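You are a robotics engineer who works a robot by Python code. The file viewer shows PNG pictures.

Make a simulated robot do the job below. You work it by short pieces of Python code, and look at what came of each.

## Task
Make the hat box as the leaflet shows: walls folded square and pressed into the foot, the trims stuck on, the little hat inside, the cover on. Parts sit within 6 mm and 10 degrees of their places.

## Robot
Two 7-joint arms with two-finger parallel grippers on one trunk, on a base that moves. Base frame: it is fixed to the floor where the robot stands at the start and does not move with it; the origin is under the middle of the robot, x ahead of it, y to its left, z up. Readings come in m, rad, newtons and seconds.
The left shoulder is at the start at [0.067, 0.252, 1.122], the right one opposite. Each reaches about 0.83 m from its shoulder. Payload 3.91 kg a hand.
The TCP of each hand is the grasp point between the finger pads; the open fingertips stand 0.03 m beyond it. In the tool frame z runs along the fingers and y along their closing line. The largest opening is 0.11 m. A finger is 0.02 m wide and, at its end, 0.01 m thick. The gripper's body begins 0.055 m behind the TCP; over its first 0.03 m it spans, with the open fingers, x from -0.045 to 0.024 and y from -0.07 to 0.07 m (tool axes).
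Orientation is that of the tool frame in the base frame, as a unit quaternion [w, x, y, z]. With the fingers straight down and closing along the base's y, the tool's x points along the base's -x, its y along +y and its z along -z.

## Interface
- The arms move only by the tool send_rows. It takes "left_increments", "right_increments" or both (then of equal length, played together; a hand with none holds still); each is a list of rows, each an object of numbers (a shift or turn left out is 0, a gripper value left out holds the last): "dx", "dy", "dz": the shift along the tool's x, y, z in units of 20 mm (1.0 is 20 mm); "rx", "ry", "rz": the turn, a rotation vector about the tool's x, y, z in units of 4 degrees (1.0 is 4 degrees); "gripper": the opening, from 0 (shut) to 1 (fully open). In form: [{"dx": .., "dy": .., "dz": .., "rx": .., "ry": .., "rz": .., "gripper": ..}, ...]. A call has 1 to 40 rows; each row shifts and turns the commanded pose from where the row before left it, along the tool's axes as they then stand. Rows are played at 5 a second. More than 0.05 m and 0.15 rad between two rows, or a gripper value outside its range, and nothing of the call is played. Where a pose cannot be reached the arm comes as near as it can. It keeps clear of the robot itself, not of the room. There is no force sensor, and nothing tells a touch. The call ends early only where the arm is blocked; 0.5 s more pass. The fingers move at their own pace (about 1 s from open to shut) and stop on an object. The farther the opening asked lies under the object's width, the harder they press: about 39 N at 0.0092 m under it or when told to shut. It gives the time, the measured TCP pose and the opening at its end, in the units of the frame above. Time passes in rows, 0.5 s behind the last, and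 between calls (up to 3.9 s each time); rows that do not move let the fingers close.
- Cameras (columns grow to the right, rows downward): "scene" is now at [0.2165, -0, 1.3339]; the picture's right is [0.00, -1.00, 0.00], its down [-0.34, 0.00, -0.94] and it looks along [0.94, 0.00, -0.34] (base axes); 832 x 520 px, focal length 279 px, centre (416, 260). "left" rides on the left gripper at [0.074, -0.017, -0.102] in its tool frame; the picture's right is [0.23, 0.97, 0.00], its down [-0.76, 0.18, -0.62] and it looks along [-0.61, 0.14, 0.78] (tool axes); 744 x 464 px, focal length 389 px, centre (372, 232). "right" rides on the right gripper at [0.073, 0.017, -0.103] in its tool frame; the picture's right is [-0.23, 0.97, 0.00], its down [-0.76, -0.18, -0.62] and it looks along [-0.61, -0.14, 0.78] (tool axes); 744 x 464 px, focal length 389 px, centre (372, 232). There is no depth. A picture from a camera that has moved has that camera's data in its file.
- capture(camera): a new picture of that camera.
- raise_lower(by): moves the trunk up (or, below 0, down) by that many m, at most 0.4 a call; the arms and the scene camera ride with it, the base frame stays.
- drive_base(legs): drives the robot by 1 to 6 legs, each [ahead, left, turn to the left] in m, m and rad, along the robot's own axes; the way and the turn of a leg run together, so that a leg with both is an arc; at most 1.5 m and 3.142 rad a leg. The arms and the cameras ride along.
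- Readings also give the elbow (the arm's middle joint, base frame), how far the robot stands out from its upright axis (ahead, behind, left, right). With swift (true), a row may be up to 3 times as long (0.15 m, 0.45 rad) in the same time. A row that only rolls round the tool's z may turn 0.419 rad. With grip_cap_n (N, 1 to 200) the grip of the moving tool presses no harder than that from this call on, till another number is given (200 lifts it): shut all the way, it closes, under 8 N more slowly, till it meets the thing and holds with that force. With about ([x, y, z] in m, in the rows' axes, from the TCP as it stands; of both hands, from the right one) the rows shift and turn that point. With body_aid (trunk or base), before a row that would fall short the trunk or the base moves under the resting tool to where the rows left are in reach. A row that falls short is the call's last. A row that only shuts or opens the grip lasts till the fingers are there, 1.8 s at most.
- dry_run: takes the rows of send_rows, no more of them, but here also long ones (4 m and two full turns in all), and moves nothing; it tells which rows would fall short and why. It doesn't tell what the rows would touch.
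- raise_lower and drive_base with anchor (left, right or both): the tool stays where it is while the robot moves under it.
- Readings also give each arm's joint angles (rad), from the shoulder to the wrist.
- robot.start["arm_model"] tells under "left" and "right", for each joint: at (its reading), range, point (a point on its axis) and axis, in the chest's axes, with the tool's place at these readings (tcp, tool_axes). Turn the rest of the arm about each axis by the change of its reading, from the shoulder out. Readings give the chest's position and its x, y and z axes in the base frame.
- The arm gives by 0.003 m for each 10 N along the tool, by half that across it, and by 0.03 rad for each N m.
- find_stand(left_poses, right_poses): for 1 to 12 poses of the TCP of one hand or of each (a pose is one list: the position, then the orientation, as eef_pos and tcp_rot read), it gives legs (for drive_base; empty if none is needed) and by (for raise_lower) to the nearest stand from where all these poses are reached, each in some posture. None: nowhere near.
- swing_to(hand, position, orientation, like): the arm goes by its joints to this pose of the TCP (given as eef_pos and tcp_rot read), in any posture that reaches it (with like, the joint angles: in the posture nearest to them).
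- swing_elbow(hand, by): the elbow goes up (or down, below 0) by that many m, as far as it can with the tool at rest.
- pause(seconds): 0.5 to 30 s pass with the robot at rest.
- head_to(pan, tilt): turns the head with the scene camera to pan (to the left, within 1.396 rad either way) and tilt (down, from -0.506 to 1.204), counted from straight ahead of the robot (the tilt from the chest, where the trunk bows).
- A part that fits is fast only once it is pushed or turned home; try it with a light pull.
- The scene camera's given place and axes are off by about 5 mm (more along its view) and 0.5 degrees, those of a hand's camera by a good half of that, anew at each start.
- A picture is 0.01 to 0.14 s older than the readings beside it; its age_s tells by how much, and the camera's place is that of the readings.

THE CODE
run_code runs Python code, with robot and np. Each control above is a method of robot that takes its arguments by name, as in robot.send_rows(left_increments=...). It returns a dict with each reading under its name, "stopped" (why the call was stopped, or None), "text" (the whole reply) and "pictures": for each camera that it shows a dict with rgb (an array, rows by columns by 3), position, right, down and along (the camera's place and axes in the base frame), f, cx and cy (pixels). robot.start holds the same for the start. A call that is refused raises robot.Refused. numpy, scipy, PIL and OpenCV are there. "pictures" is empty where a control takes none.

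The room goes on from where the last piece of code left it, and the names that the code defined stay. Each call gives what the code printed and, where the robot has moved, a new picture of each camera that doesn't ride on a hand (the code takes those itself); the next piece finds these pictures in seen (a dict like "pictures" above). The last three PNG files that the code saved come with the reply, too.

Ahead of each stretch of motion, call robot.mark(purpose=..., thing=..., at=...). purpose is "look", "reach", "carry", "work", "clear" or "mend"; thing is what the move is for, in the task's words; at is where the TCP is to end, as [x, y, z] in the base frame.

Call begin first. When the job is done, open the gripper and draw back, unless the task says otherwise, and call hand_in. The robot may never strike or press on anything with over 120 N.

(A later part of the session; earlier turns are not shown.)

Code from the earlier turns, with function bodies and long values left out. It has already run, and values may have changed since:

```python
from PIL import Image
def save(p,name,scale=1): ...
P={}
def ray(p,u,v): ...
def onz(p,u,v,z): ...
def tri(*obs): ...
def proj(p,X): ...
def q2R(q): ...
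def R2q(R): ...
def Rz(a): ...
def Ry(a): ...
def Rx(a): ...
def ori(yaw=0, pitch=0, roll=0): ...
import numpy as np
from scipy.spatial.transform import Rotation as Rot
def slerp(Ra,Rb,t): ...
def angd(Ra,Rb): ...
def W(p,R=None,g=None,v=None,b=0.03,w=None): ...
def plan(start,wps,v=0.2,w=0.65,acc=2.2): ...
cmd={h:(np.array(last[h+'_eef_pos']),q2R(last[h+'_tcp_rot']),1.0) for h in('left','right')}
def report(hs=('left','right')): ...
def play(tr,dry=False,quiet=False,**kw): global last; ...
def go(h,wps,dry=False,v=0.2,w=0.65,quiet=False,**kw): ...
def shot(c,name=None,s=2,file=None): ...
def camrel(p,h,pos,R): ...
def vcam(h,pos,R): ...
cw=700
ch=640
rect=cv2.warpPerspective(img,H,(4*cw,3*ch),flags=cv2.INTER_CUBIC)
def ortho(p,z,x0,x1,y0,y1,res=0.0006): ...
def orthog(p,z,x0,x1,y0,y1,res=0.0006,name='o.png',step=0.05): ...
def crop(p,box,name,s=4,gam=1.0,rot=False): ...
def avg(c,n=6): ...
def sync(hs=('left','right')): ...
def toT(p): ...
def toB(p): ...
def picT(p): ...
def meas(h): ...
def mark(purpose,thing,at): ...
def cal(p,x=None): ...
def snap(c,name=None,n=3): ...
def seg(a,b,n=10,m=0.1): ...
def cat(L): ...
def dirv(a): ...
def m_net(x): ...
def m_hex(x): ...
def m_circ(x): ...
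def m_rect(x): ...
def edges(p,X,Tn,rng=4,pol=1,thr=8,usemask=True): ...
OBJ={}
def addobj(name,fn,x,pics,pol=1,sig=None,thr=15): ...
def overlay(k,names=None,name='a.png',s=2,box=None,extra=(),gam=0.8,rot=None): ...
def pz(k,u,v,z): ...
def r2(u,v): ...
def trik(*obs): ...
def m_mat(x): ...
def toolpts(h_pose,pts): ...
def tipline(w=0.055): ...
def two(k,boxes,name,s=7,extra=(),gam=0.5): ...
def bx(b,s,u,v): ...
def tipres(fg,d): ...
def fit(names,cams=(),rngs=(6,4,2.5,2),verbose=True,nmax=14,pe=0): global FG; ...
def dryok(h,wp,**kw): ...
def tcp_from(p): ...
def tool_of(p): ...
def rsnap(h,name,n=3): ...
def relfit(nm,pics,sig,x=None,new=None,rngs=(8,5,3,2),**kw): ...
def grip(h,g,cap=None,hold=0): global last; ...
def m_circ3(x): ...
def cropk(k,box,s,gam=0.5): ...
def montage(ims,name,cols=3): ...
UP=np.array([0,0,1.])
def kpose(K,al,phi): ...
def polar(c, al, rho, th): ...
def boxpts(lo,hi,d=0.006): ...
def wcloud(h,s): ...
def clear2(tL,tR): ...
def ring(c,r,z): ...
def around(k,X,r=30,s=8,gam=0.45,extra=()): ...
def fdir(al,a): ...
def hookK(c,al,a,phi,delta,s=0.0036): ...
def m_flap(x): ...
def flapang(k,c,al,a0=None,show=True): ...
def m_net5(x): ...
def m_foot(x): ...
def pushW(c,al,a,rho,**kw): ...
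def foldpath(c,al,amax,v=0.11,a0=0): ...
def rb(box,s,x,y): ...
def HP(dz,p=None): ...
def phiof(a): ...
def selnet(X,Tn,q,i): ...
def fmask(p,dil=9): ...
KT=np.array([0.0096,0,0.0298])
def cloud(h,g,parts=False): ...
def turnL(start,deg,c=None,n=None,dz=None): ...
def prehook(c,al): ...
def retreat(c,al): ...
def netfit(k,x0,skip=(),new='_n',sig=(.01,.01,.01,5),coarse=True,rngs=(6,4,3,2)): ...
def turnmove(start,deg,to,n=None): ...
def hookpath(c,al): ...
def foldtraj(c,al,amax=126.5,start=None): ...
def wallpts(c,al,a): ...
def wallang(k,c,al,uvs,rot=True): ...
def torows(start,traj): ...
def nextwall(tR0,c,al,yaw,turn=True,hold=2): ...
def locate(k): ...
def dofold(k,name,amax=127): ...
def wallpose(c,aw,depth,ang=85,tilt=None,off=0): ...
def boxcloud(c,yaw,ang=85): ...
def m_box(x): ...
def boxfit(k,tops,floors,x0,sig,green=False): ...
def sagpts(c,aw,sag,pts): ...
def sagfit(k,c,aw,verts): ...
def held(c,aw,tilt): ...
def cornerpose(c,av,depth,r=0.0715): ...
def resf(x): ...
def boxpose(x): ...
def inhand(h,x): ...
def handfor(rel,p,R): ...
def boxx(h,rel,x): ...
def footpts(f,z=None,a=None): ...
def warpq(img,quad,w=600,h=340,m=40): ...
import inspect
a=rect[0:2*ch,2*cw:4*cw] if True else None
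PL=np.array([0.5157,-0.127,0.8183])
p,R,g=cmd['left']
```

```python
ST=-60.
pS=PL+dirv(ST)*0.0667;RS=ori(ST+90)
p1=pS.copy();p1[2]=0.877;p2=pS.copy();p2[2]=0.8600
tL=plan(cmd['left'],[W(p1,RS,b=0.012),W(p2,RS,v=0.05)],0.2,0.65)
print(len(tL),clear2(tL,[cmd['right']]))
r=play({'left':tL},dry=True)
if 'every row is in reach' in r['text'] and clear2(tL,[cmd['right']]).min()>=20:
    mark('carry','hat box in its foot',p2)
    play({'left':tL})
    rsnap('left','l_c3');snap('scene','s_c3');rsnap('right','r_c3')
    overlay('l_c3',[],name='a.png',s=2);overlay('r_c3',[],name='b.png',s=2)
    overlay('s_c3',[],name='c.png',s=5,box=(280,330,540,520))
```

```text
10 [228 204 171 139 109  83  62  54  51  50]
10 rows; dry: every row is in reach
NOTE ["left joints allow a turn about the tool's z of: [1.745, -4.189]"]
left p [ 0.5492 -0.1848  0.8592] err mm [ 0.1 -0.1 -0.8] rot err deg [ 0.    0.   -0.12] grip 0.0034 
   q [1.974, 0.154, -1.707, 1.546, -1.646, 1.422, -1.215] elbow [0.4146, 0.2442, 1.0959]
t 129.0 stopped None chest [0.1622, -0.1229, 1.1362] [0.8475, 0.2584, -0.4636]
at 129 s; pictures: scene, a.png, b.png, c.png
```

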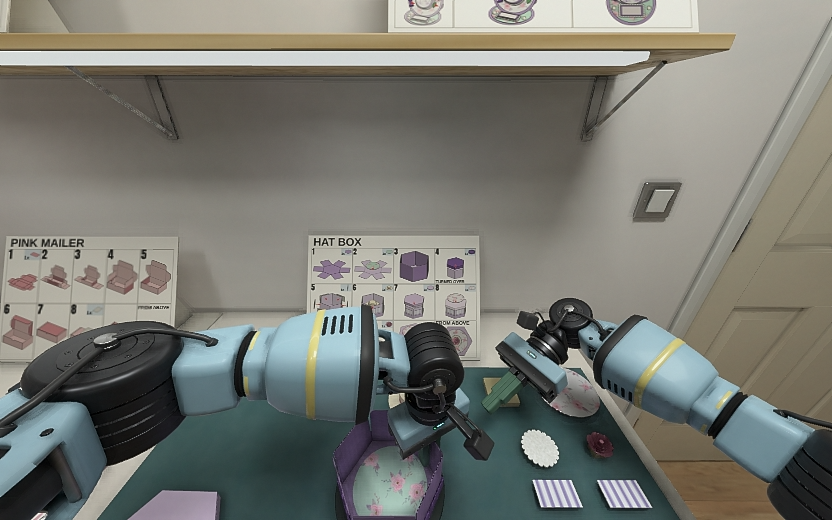

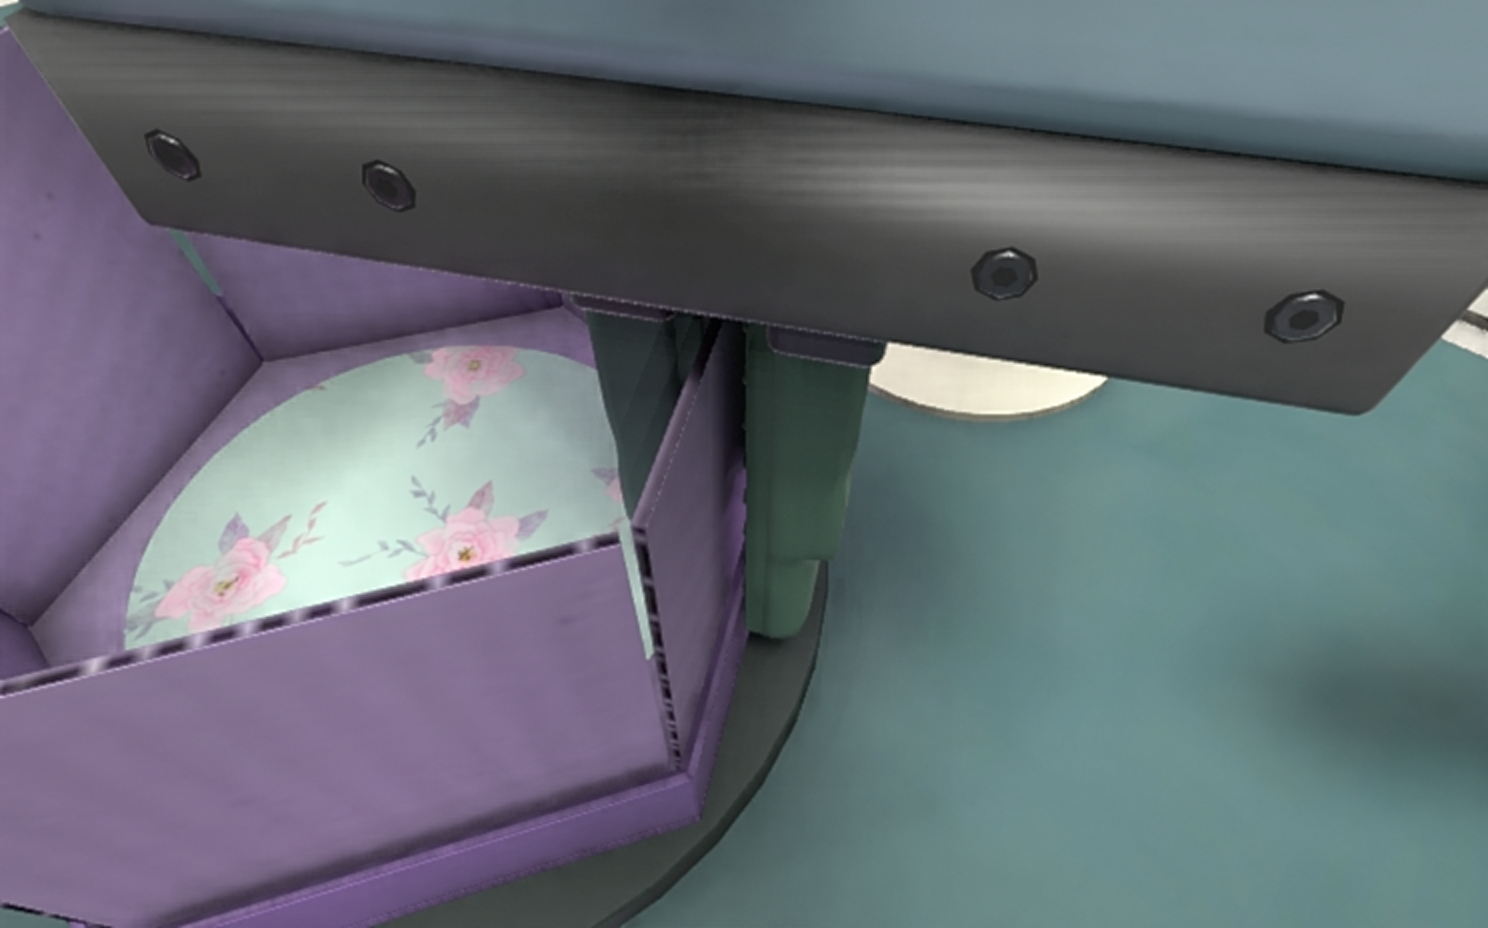

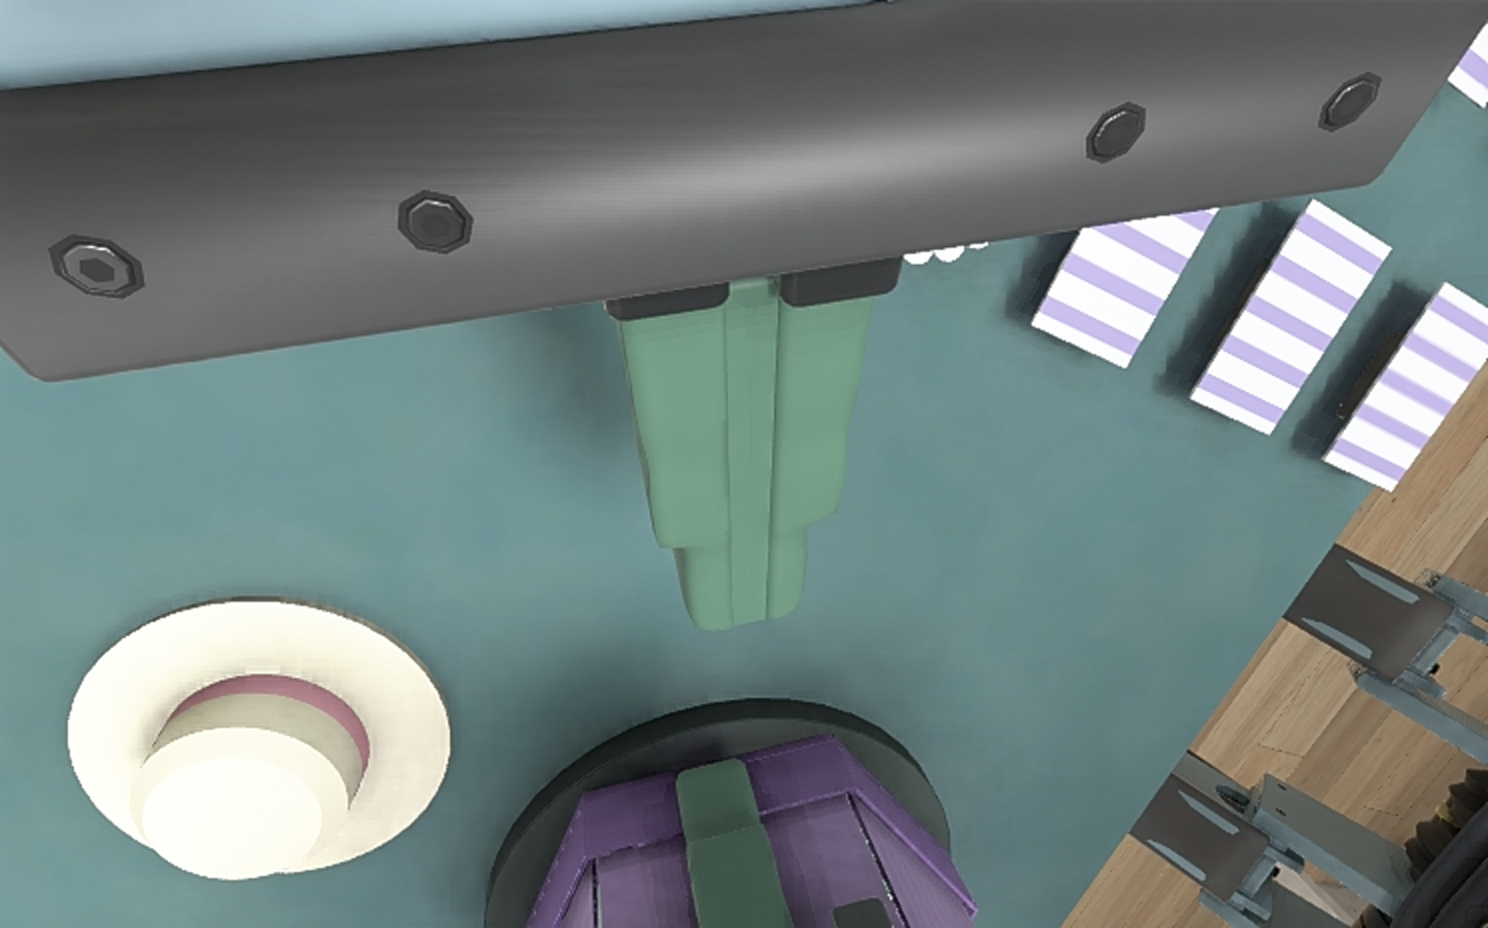

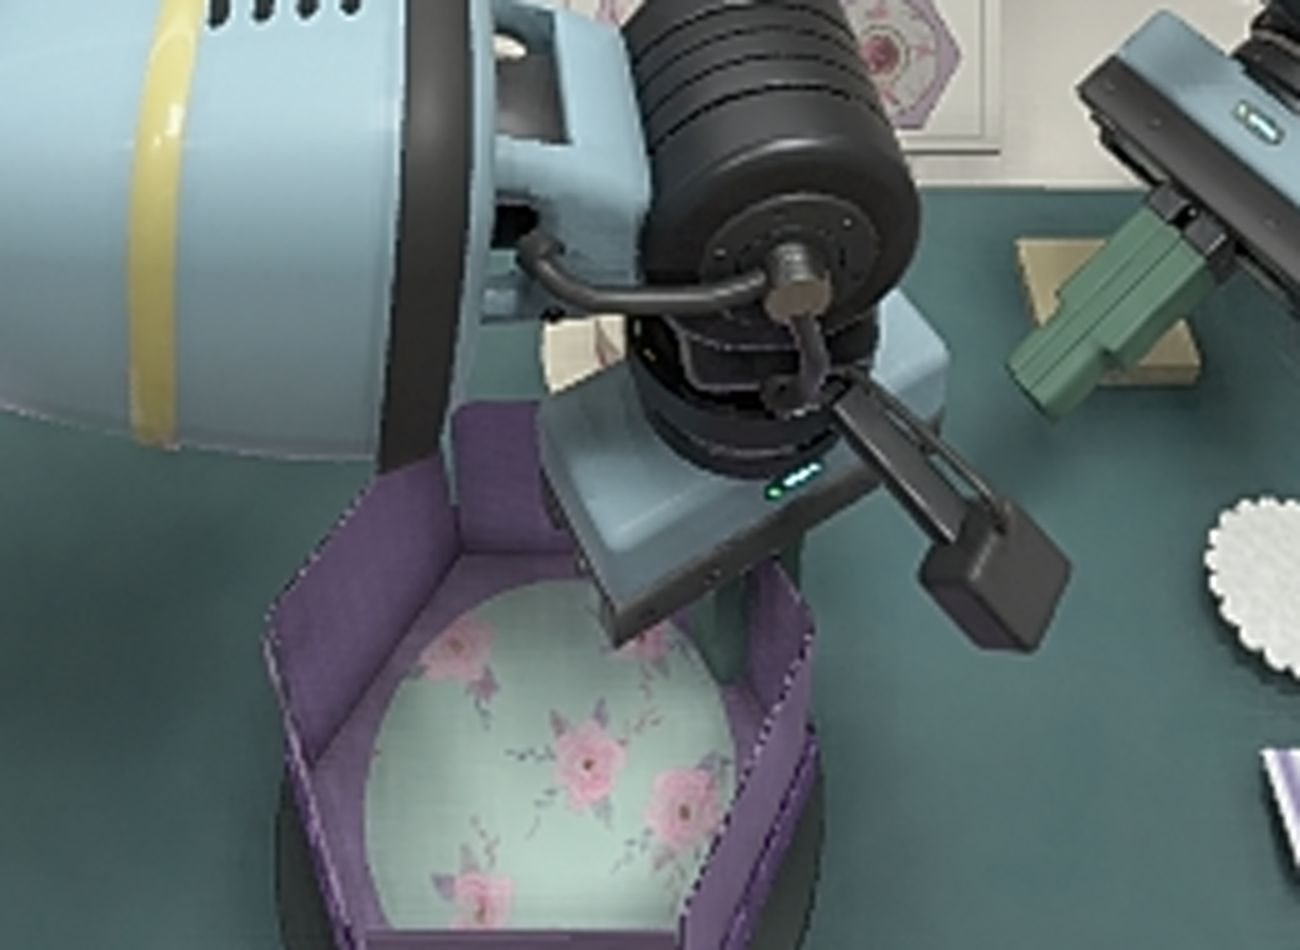

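```python
p,R,g=cmd['left']
pp=p.copy();pp[2]=0.8420
mark('work','press the walls home into the foot',pp)
t=[(p,R,0.15),(p,R,0.15)]+plan((p,R,0.15),[W(pp,R,0.15,v=0.025)],0.2,0.65)
play({'left':t+[t[-1]]},grip_cap_n=200)
print('press N', (meas('left')[0][2]-(pp[2]-0.0008))*3300)
rsnap('left','l_c4');rsnap('right','r_c4')
overlay('l_c4',[],name='a.png',s=2)
ph=p.copy();ph[2]=0.9185
mark('reach','wall of the hat box, to back the first trim',ph)
go('left',[W(ph,R,0.2)],v=0.12)
rsnap('left','l_c5');rsnap('right','r_c5');snap('scene','s_c5')
overlay('l_c5',[],name='b.png',s=2);overlay('r_c5',[],name='c.png',s=2)
```

```text
NOTE ["left joints allow a turn about the tool's z of: [1.745, -4.189]"]
left p [ 0.551  -0.1855  0.8539] err mm [ 2.  -0.8 11.9] rot err deg [ 0.33  0.15 -0.12] grip 0.0169 
   q [1.963, 0.143, -1.71, 1.524, -1.651, 1.422, -1.227] elbow [0.4175, 0.2382, 1.0948]
t 131.2 stopped None chest [0.1608, -0.1222, 1.1361] [0.8483, 0.2585, -0.4622]
press N 41.910000000000146
NOTE ["left joints allow a turn about the tool's z of: [1.745, -4.189]"]
left p [ 0.5492 -0.184   0.9165] err mm [ 0.1  0.8 -2. ] rot err deg [-0.25  0.2  -0.08] grip 0.0209 
   q [2.054, 0.168, -1.632, 1.573, -1.567, 1.506, -1.215] elbow [0.4158, 0.2471, 1.1274]
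t 132.7 stopped None chest [0.1616, -0.122, 1.1358] [0.8475, 0.2584, -0.4637]
at 133 s; pictures: scene, a.png, b.png, c.png
```

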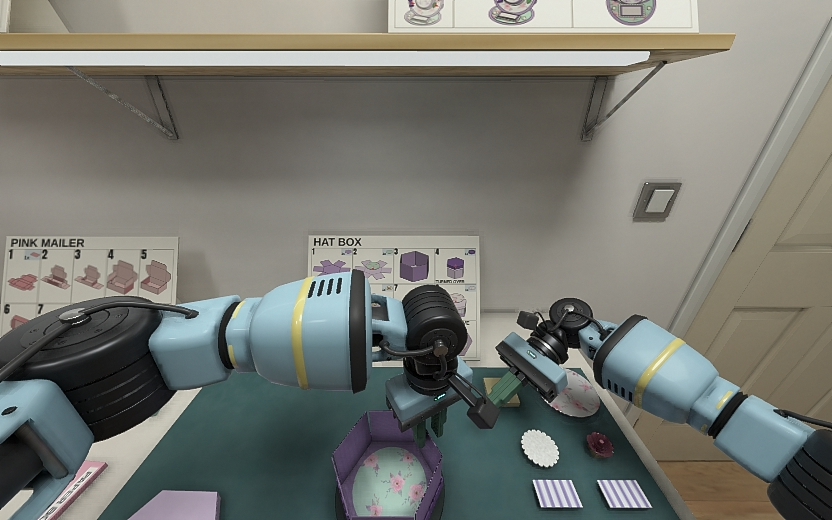

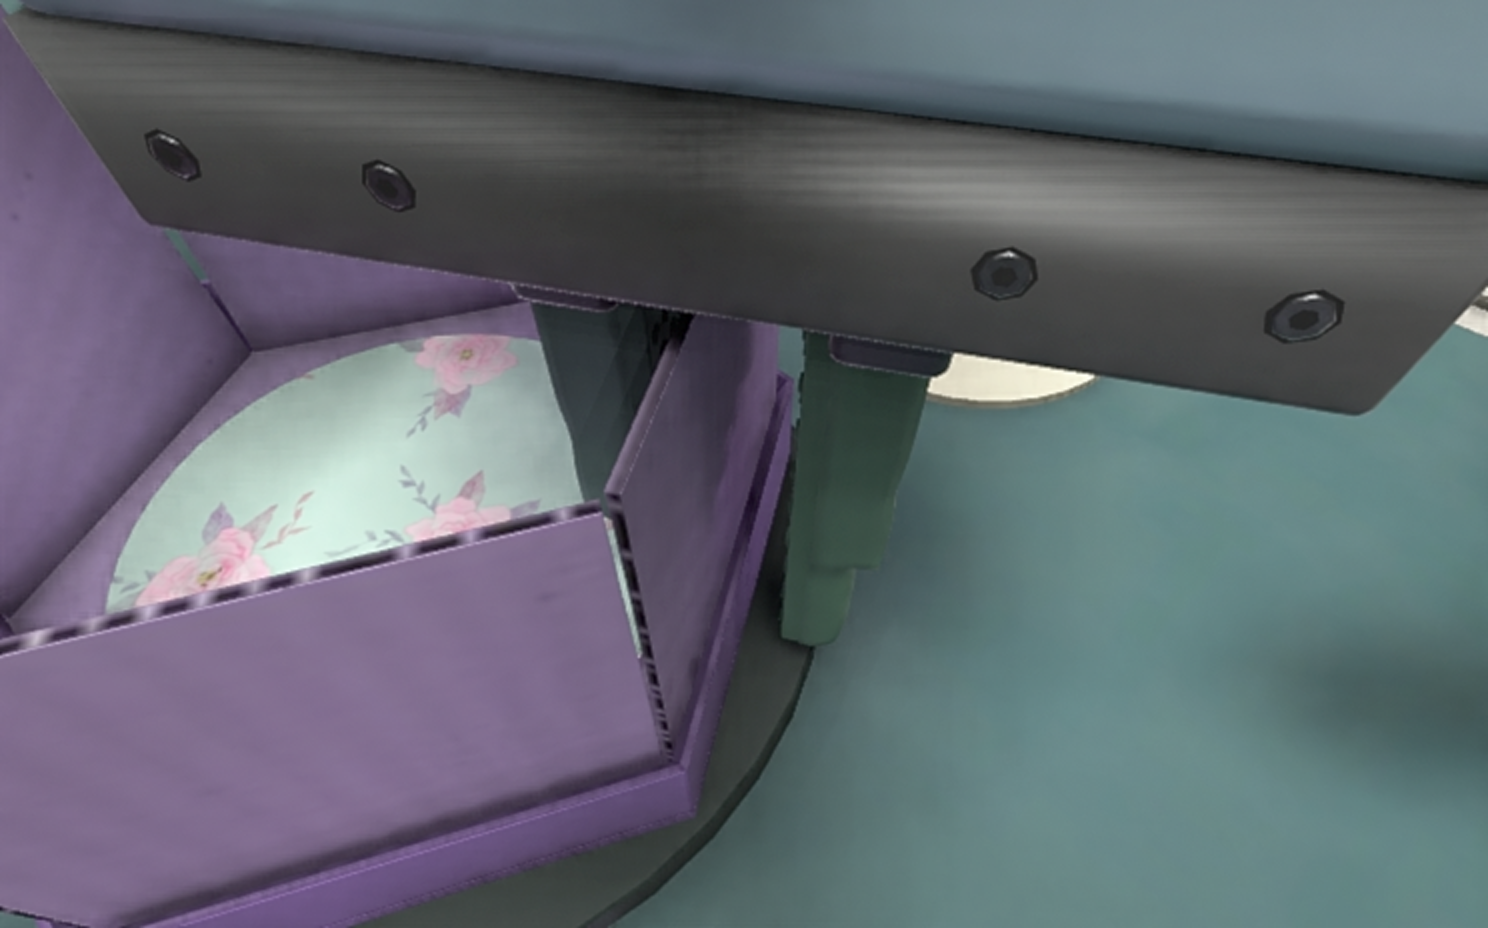

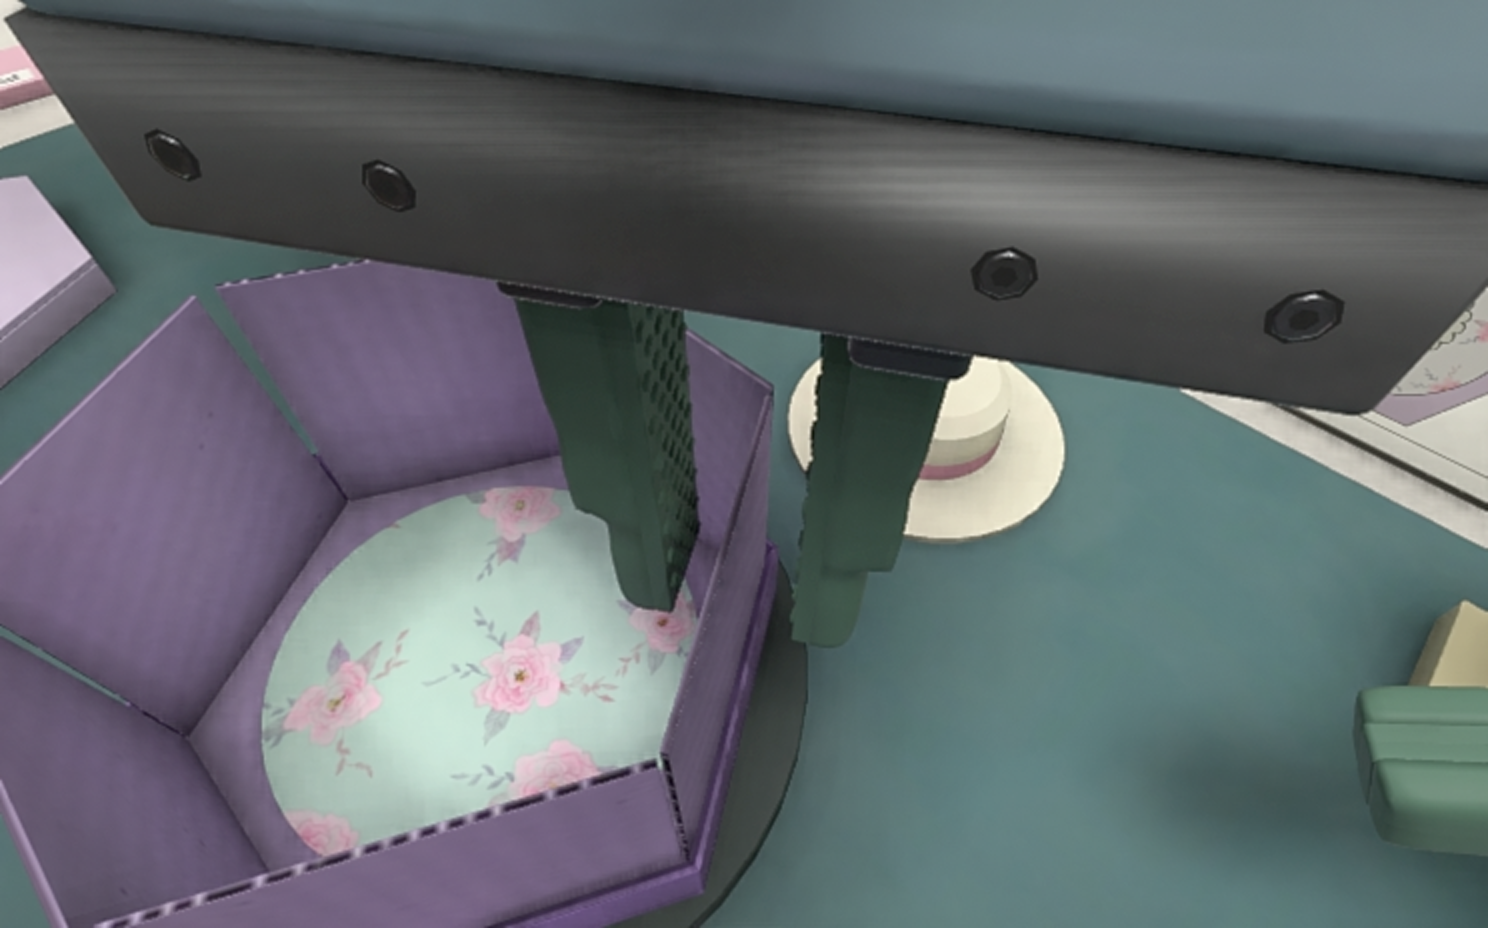

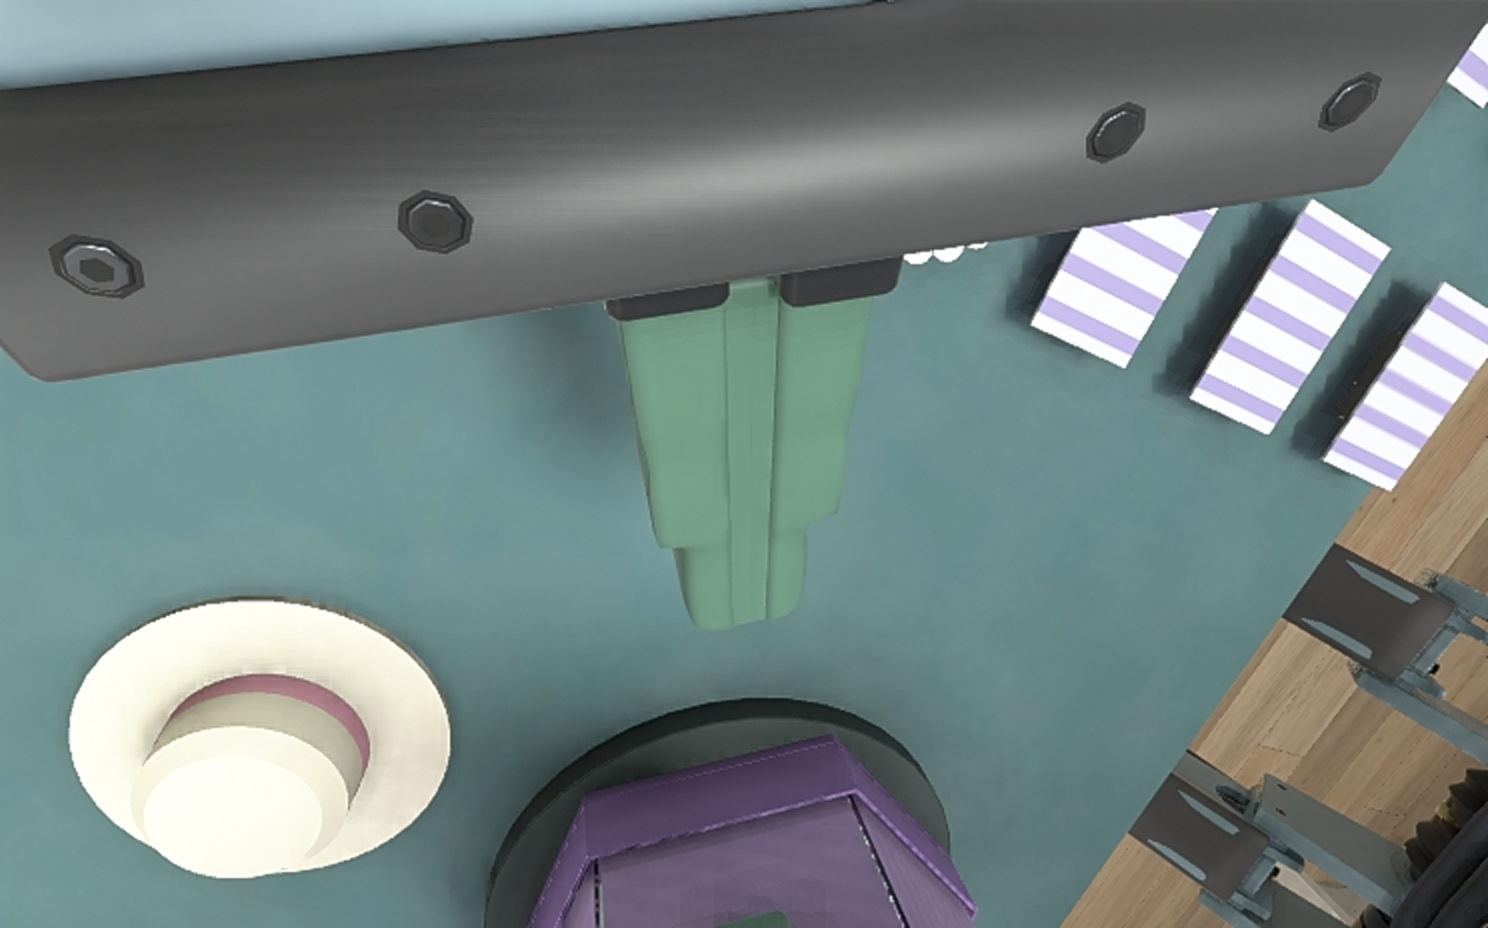

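```python
PHI=75.
def trimpick(x,depth=0.003,lift=0.,al=0.):
    R=ori(x[3]+al,90-PHI);h=dirv(x[3]+al)
    K=np.array(x[:3])-h*0.0045-UP*depth+UP*lift
    return K-R@KT,R
def trimplace(gap,c=None,st=ST,zc=0.8646,lat=0.,rad=0.0667):
    c=PL if c is None else c
    K=np.array([c[0],c[1],zc+0.0045])+dirv(st)*(rad+gap)+dirv(st+90)*lat
    return kpose(K,st,PHI)
G_OPEN=0.072/0.11
for nm in ['p0','p3','p1','p4','p2','p5']:
    x=OBJ[nm]['x'];a,Ra=trimpick(x,lift=0.03);b,Rb=trimpick(x)
    c,Rc=trimplace(0.03);d,Rd=trimplace(0.001)
    print(nm,np.round(b,3))
    wps=[W(a,Ra,G_OPEN),W(b,Rb),W(a,Ra),W(c,Rc),W(d,Rd)]
    t=plan(cmd['right'],wps,0.25,0.7)
    play({'right':t},dry=True)
    print(' clear',clear2([cmd['left']],t).min(),' minz',np.round(min(wcloud('right',s)[:,2].min() for s in t),3))
print(np.round(wcloud('right',(d,Rd,0.55))[:,2].min(),3))
cl=cloud('right',0.55);print(cl.shape,cl.min(0),cl.max(0))
pL=cmd['left'][0].copy();pL[2]=0.9-0.046+0.0298
print(clear2([(pL,RS,0.2)],[(d,Rd,0.55)]),clear2([(pL,RS,0.02)],[(d,Rd,0.55)]))
```

```text
p0 [ 0.502 -0.377  0.849]
28 rows; dry: every row is in reach
 clear 2  minz 0.833
p3 [ 0.502 -0.477  0.849]
28 rows; dry: every row is in reach
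 clear 24  minz 0.833
p1 [ 0.442 -0.377  0.849]
28 rows; dry: every row is in reach
 clear 1  minz 0.833
p4 [ 0.442 -0.477  0.849]
28 rows; dry: every row is in reach
 clear 24  minz 0.833
p2 [ 0.382 -0.377  0.849]
28 rows; dry: right hand would fall short: row 12, 13 (row 12: joint 4 at its end (1 is at the shoulder); short by 0.009 m and 0.052 rad; another posture of the arm reaches the last pose; with body_aid the robot looks for a place from which the rows are in reach)
 clear 1  minz 0.833
p5 [ 0.382 -0.477  0.849]
28 rows; dry: right hand would fall short: row 12, 13 (row 12: joint 4 at its end (1 is at the shoulder); short by 0.009 m and 0.052 rad; another posture of the arm reaches the last pose; with body_aid the robot looks for a place from which the rows are in reach)
 clear 24  minz 0.833
0.836
(4028, 3) [-0.0518 -0.057  -0.249 ] [0.105 0.057 0.03 ]
[21] [21]
at 133 s; pictures: scene
```

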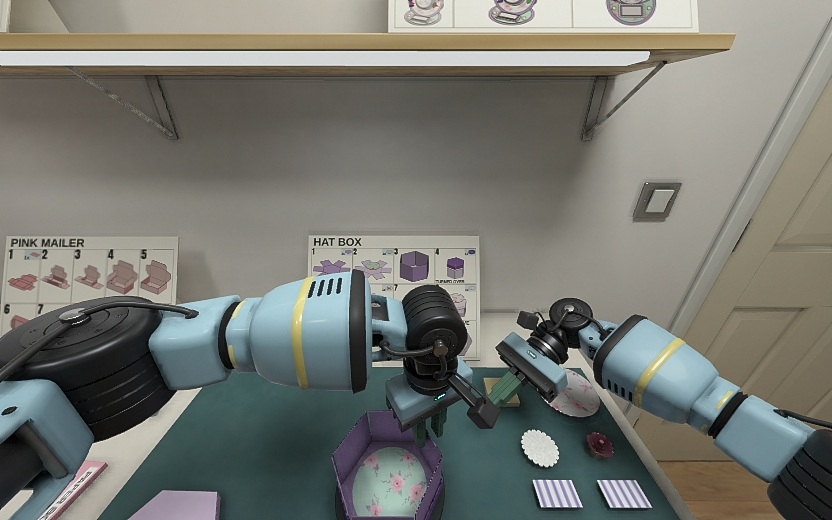

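```python
from scipy.spatial.transform import Slerp
def ease(t,a=0.2):
    tt=np.linspace(0,1,401);v=np.minimum(1,np.minimum(tt,1-tt)/a+0.12);s=np.concatenate([[0],np.cumsum((v[1:]+v[:-1])/2)]);s/=s[-1]
    return np.interp(t,tt,s)
def bez(Pts,t):
    Q=[np.array(p,float) for p in Pts]
    while len(Q)>1: Q=[Q[i]*(1-t)+Q[i+1]*t for i in range(len(Q)-1)]
    return Q[0]
def curve(start,ctrl,R1,n,g=None,r0=0.,r1=1.,ref=KT,ga=0.,gb=0.6,pe=0.25):
    """the tool point ref runs on a Bezier curve (ctrl: inner points and end), the hand turns between r0 and r1"""
    p0,R0,g0=start;K0=p0+R0@ref;g=g0 if g is None else g
    sl=Slerp([0,1],Rot.from_matrix([R0,R1]));out=[]
    for k in range(1,n+1):
        t=k/n;R=sl(float(ease(np.clip((t-r0)/(r1-r0),0,1),0.15))).as_matrix()
        out.append((bez([K0]+list(ctrl),float(ease(t,pe)))-R@ref,R,g0+(g-g0)*float(np.clip((t-ga)/(gb-ga),0,1))))
    return out
def steps(start,t):
    s=[start]+list(t)
    return round(max(np.linalg.norm(s[i+1][0]-s[i][0]) for i in range(len(t))),4),round(max(Rot.from_matrix(s[i][1].T@s[i+1][1]).magnitude() for i in range(len(t))),3)
def Kof(s): return s[0]+s[1]@KT
def towall(start,gap=0.02,n=18,**kw):
    d,Rd=trimplace(gap,**kw);K1=d+Rd@KT;K0=Kof(start)
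    return curve(start,[K0+UP*0.06,np.array([0.56,-0.38,0.90]),K1+dirv(ST)*0.11+UP*0.015,K1+dirv(ST)*0.05,K1],Rd,n,r0=0.05,r1=0.9)
def totrim(start,x,lift=0.02,n=17,al=0.):
    a,Ra=trimpick(x,lift=lift,al=al);K1=a+Ra@KT;K0=Kof(start)
    return curve(start,[K0+dirv(ST)*0.07,K0+dirv(ST)*0.13+UP*0.015,np.array([0.55,-0.38,0.89]),K1+UP*0.03,K1],Ra,n,g=G_OPEN,r0=0.08,r1=0.97)
def lowest(h,t): return np.round([wcloud(h,s)[:,2].min() for s in t],3)
for nm in ['p0','p3','p1','p4','p2','p5']:
    b,Rb=trimpick(OBJ[nm]['x']);s=(b,Rb,0.55);t=towall(s)
    print(nm,steps(s,t),clear2([cmd['left']],t),lowest('right',t))
    e=trimplace(0.001)+(0.6,);t2=totrim(e,OBJ[nm]['x'])
    print('  back',steps(e,t2),clear2([cmd['left']],t2),lowest('right',t2).min())
a,Ra=trimpick(OBJ['p0']['x'],lift=0.02);K1=a+Ra@KT
t0=curve(cmd['right'],[np.array([0.58,-0.36,0.89]),K1+UP*0.035,K1],Ra,15,g=G_OPEN)
print(steps(cmd['right'],t0),clear2([cmd['left']],t0),lowest('right',t0));play({'right':t0},dry=True)
```

```text
p0 (np.float64(0.0183), 0.135) [51 52 54 60 57 47 48 57 60 59 62 64 55 43 34 30 28 28] [0.822 0.83  0.84  0.85  0.858 0.863 0.865 0.865 0.864 0.862 0.859 0.856 0.853 0.85  0.841 0.836 0.836 0.836]
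  back (np.float64(0.0217), 0.136) [28 30 31 40 54 58 57 56 59 51 46 55 63 54 51 50 50] 0.836
p3 (np.float64(0.0259), 0.135) [149 148 145 139 124 101  86  82  79  69  67  66  55  43  35  30  28  28] [0.822 0.83  0.839 0.85  0.858 0.863 0.865 0.865 0.864 0.862 0.859 0.856 0.853 0.85  0.841 0.836 0.836 0.836]
  back (np.float64(0.0273), 0.136) [ 28  30  31  40  55  61  64  70  80  82  95 118 139 145 147 146 146] 0.836
p1 (np.float64(0.0244), 0.135) [70 63 57 59 57 55 42 49 59 56 60 63 54 43 34 30 28 28] [0.822 0.83  0.839 0.85  0.858 0.863 0.865 0.865 0.864 0.862 0.859 0.856 0.853 0.85  0.841 0.836 0.836 0.836]
  back (np.float64(0.0247), 0.136) [28 30 31 40 53 57 55 55 52 42 52 61 60 58 58 62 64] 0.836
p4 (np.float64(0.0311), 0.135) [154 151 148 140 125 108  83  73  75  67  66  65  55  43  34  30  28  28] [0.822 0.829 0.839 0.85  0.858 0.863 0.865 0.865 0.864 0.862 0.859 0.856 0.853 0.85  0.841 0.836 0.836 0.836]
  back (np.float64(0.0325), 0.136) [ 28  30  31  40  54  60  62  69  73  76  99 123 137 149 150 151 152] 0.836
p2 (np.float64(0.0327), 0.135) [110 104  87  69  63  56  48  40  53  54  58  62  54  43  34  30  28  28] [0.822 0.83  0.839 0.85  0.858 0.863 0.865 0.865 0.864 0.862 0.859 0.856 0.853 0.85  0.841 0.836 0.836 0.836]
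  back (np.float64(0.0336), 0.136) [ 28  30  31  40  52  56  52  55  45  41  60  62  68  82  99 106 107] 0.836
p5 (np.float64(0.0376), 0.135) [180 174 162 148 129 109  86  67  69  65  64  64  55  43  34  30  28  28] [0.822 0.83  0.839 0.85  0.858 0.863 0.865 0.865 0.864 0.862 0.859 0.856 0.853 0.85  0.841 0.836 0.836 0.836]
  back (np.float64(0.0392), 0.136) [ 28  30  31  40  53  59  59  69  65  76 106 124 146 160 171 176 178] 0.836
(np.float64(0.015), 0.124) [84 90 87 81 73 72 60 49 46 54 61 55 53 51 50] [0.877 0.876 0.875 0.873 0.87  0.867 0.864 0.861 0.857 0.854 0.85  0.846 0.841 0.839 0.837]
15 rows; dry: every row is in reach
at 133 s; pictures: scene
```

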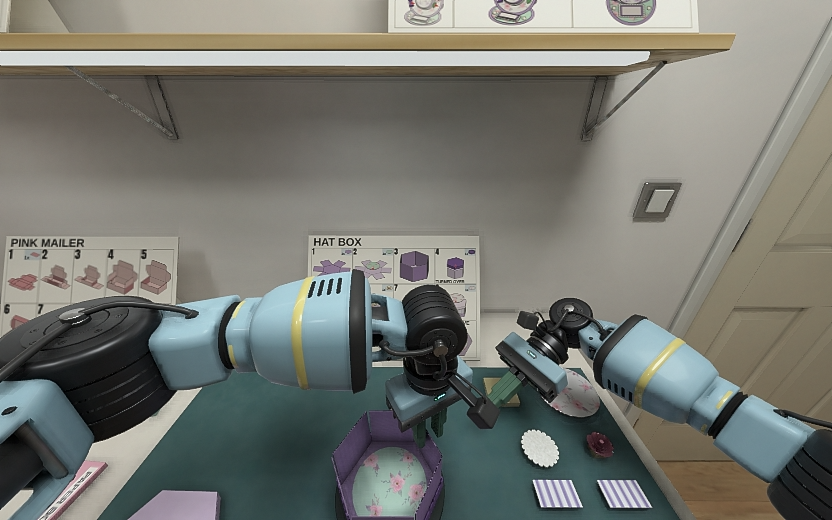

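```python
mark('reach','first striped trim',trimpick(OBJ['p0']['x'])[0])
play({'right':t0},grip_cap_n=200)
rsnap('right','r_t0')
overlay('r_t0',['p0','p1','p2','p3','p4','p5','doily'],name='a.png',s=2)
for nm in ['p0','p1']:
    x=relfit(nm,['r_t0'],[0.003,0.003,0.003,2,0.0002,0.0002],new='_'+nm);print(nm,np.round(x,4),np.round((x-OBJ[nm]['x'])*1000,1))
print(P['r_t0']['shift'])
```

```text
NOTE ["right joints allow a turn about the tool's z of: [5.236, -1.222]"]
right p [ 0.5021 -0.3782  0.8677] err mm [-0.4 -0.9 -1.2] rot err deg [-0.09  0.26  0.03] grip 0.0716 
   q [1.73, 0.941, -1.463, 2.265, -2.068, 1.508, -1.82] elbow [0.528, -0.5362, 1.0584]
t 136.2 stopped None chest [0.1624, -0.1218, 1.1353] [0.8465, 0.2581, -0.4657]
_p0 [ 0.5064 -0.3761  0.8209 -0.3731  0.0349  0.0606] r_t0:40/0.09
p0 [ 0.5064 -0.3761  0.8209 -0.3731  0.0349  0.0606] [   1.     1.1    0.3 -148.4    0.5   -0.3]
_p1 [ 0.4463 -0.3758  0.8206 -0.4035  0.0346  0.0608] r_t0:13/0.05
p1 [ 0.4463 -0.3758  0.8206 -0.4035  0.0346  0.0608] [  1.    1.1   0.  -84.    0.   -0. ]
[-0.0008  0.0001  0.0005]
at 136 s; pictures: scene, a.png
```

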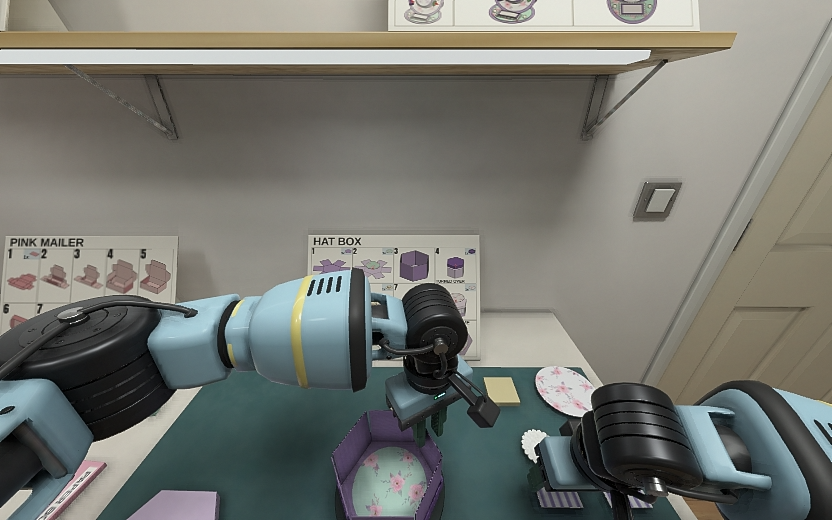

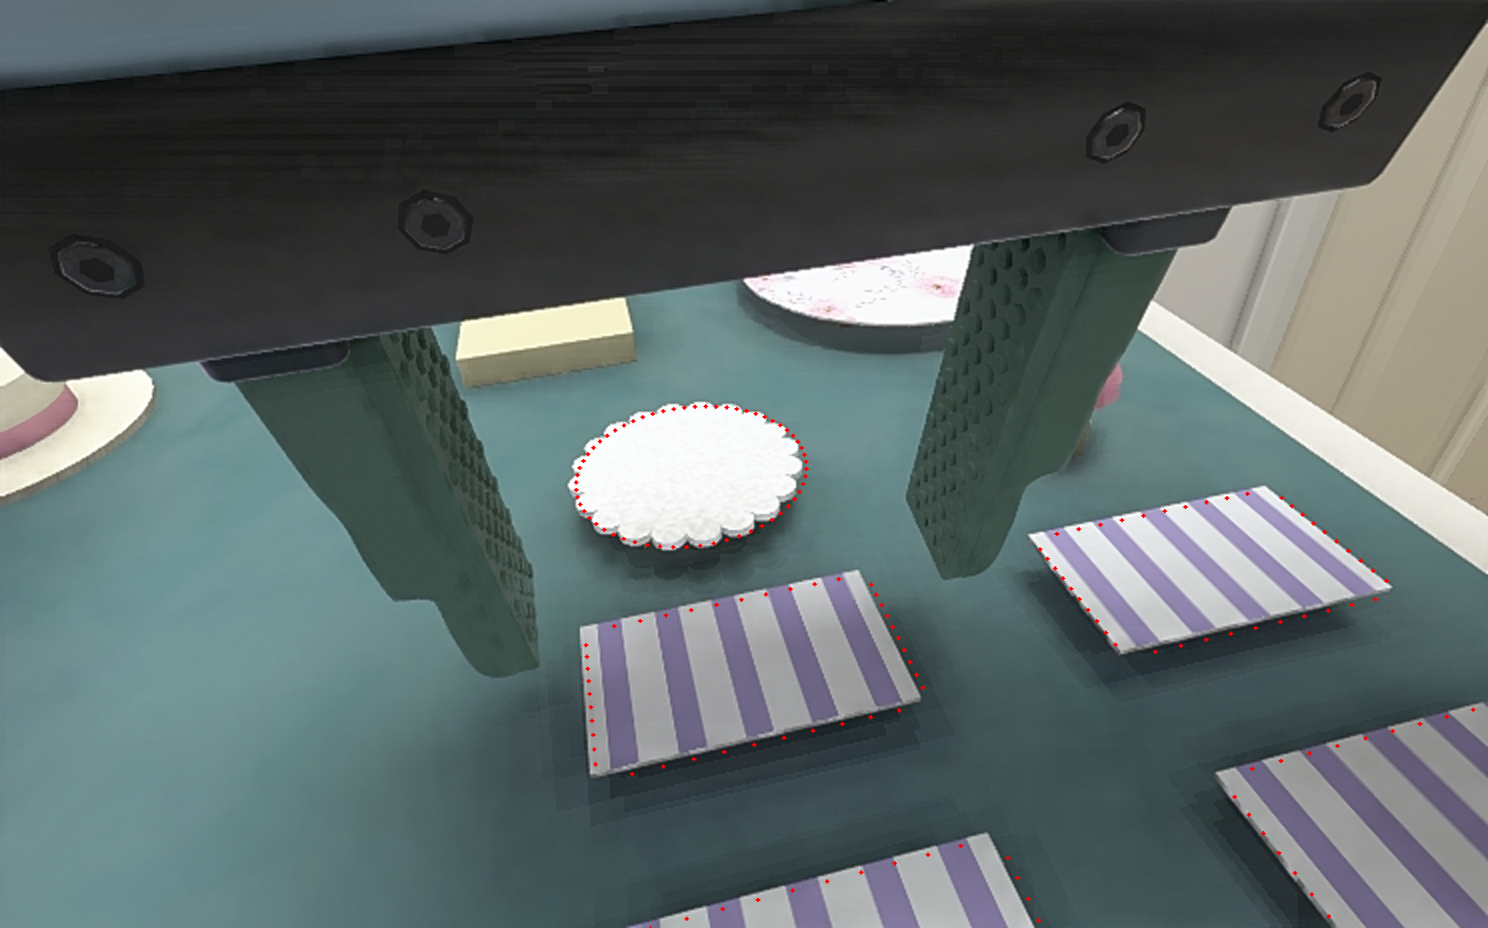

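```python
xt=OBJ['_p0']['x'].copy();xt[2]=0.8211
b,Rb=trimpick(xt,depth=0.0033)
G_TRIM=0.056/0.11
go('right',[W(b,Rb,v=0.05)])
rsnap('right','r_t1')
x=relfit('p0',['r_t1'],[0.003,0.003,0.003,2,0.0002,0.0002],x=xt,new='_p0');print(np.round(x,4))
grip('right',G_TRIM,cap=8,hold=2)
rsnap('right','r_t2')
x=relfit('p0',['r_t2'],[0.003,0.003,0.003,2,0.0002,0.0002],x=xt,new='_p0');print(np.round(x,4))
overlay('r_t2',['_p0'],name='a.png',s=4,box=(230,80,520,260))
```

```text
NOTE ["right joints allow a turn about the tool's z of: [5.236, -1.222]"]
right p [ 0.5028 -0.3755  0.8475] err mm [-0.7  0.6 -1.6] rot err deg [-0.09  0.26  0.18] grip 0.0716 
   q [1.693, 0.929, -1.484, 2.241, -2.117, 1.478, -1.819] elbow [0.5259, -0.5365, 1.048]
t 137.4 stopped None chest [0.1623, -0.1218, 1.1353] [0.8465, 0.2581, -0.4656]
_p0 [ 0.506  -0.3773  0.8217 -0.2801  0.0351  0.0604] r_t1:40/0.07
[ 0.506  -0.3773  0.8217 -0.2801  0.0351  0.0604]
right grip 0.0592 t 139.1 None
_p0 [ 0.5054 -0.3765  0.8213 -0.3091  0.0351  0.0605] r_t2:23/0.05
[ 0.5054 -0.3765  0.8213 -0.3091  0.0351  0.0605]
at 139 s; pictures: scene, a.png
```

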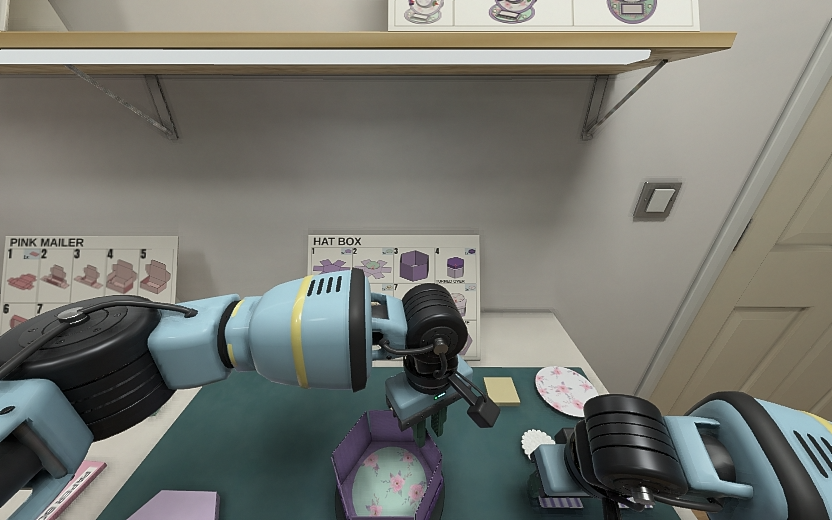

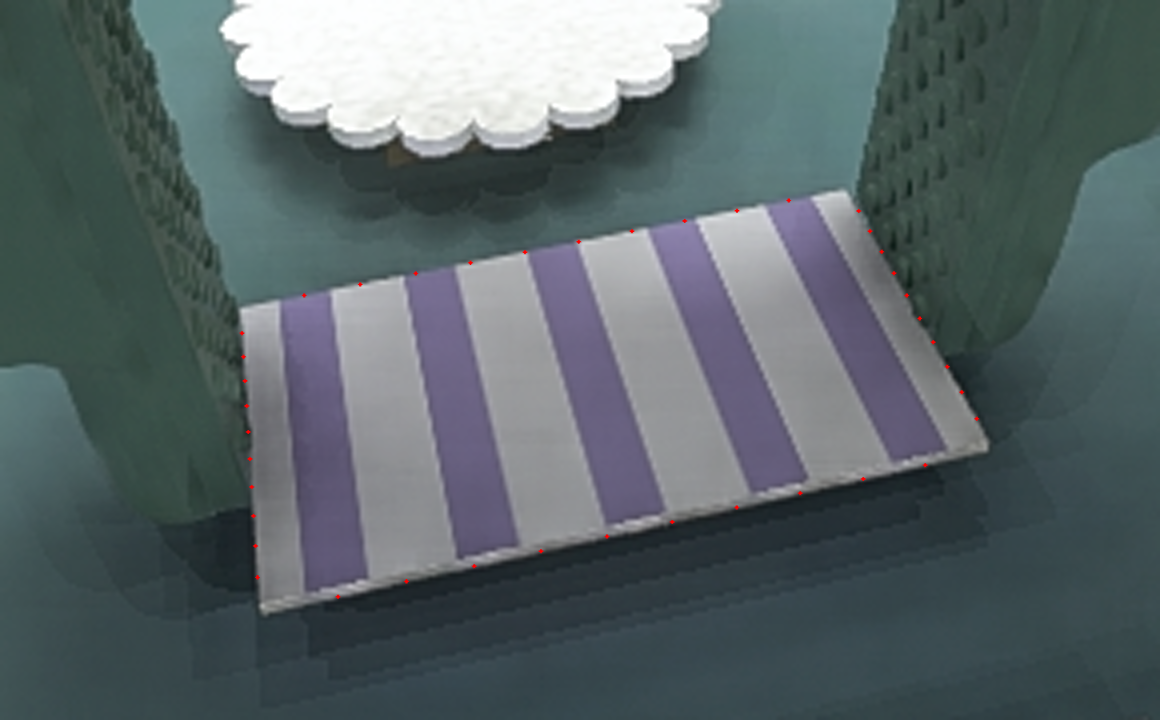

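```python
xT=OBJ['_p0']['x'].copy()
t=towall(cmd['right'],gap=0.018)
r=play({'right':t},dry=True)
if 'every row is in reach' in r['text']:
    mark('carry','first striped trim',trimplace(0.001)[0])
    play({'right':t})
    rsnap('right','r_t3');rsnap('left','l_t3')
    xB=np.array([PL[0],PL[1],0.8218,ST,0,0]+[88.5]*6)
    overlay('r_t3',[],name='a.png',s=2,extra=[m_box(xB)[0]]);overlay('l_t3',[],name='b.png',s=2,extra=[m_box(xB)[0]])
```

```text
18 rows; dry: every row is in reach
NOTE ["right joints allow a turn about the tool's z of: [5.236, -1.396]"]
right p [ 0.5736 -0.2288  0.8657] err mm [-0.1 -1.4 -1.8] rot err deg [-0.09  0.04 -0.11] grip 0.0592 
   q [1.463, 0.463, -1.155, 1.161, -0.78, 1.459, -1.644] elbow [0.5413, -0.4002, 0.9614]
t 143.0 stopped None chest [0.1634, -0.1212, 1.1345] [0.8461, 0.258, -0.4665]
at 143 s; pictures: scene, a.png, b.png
```

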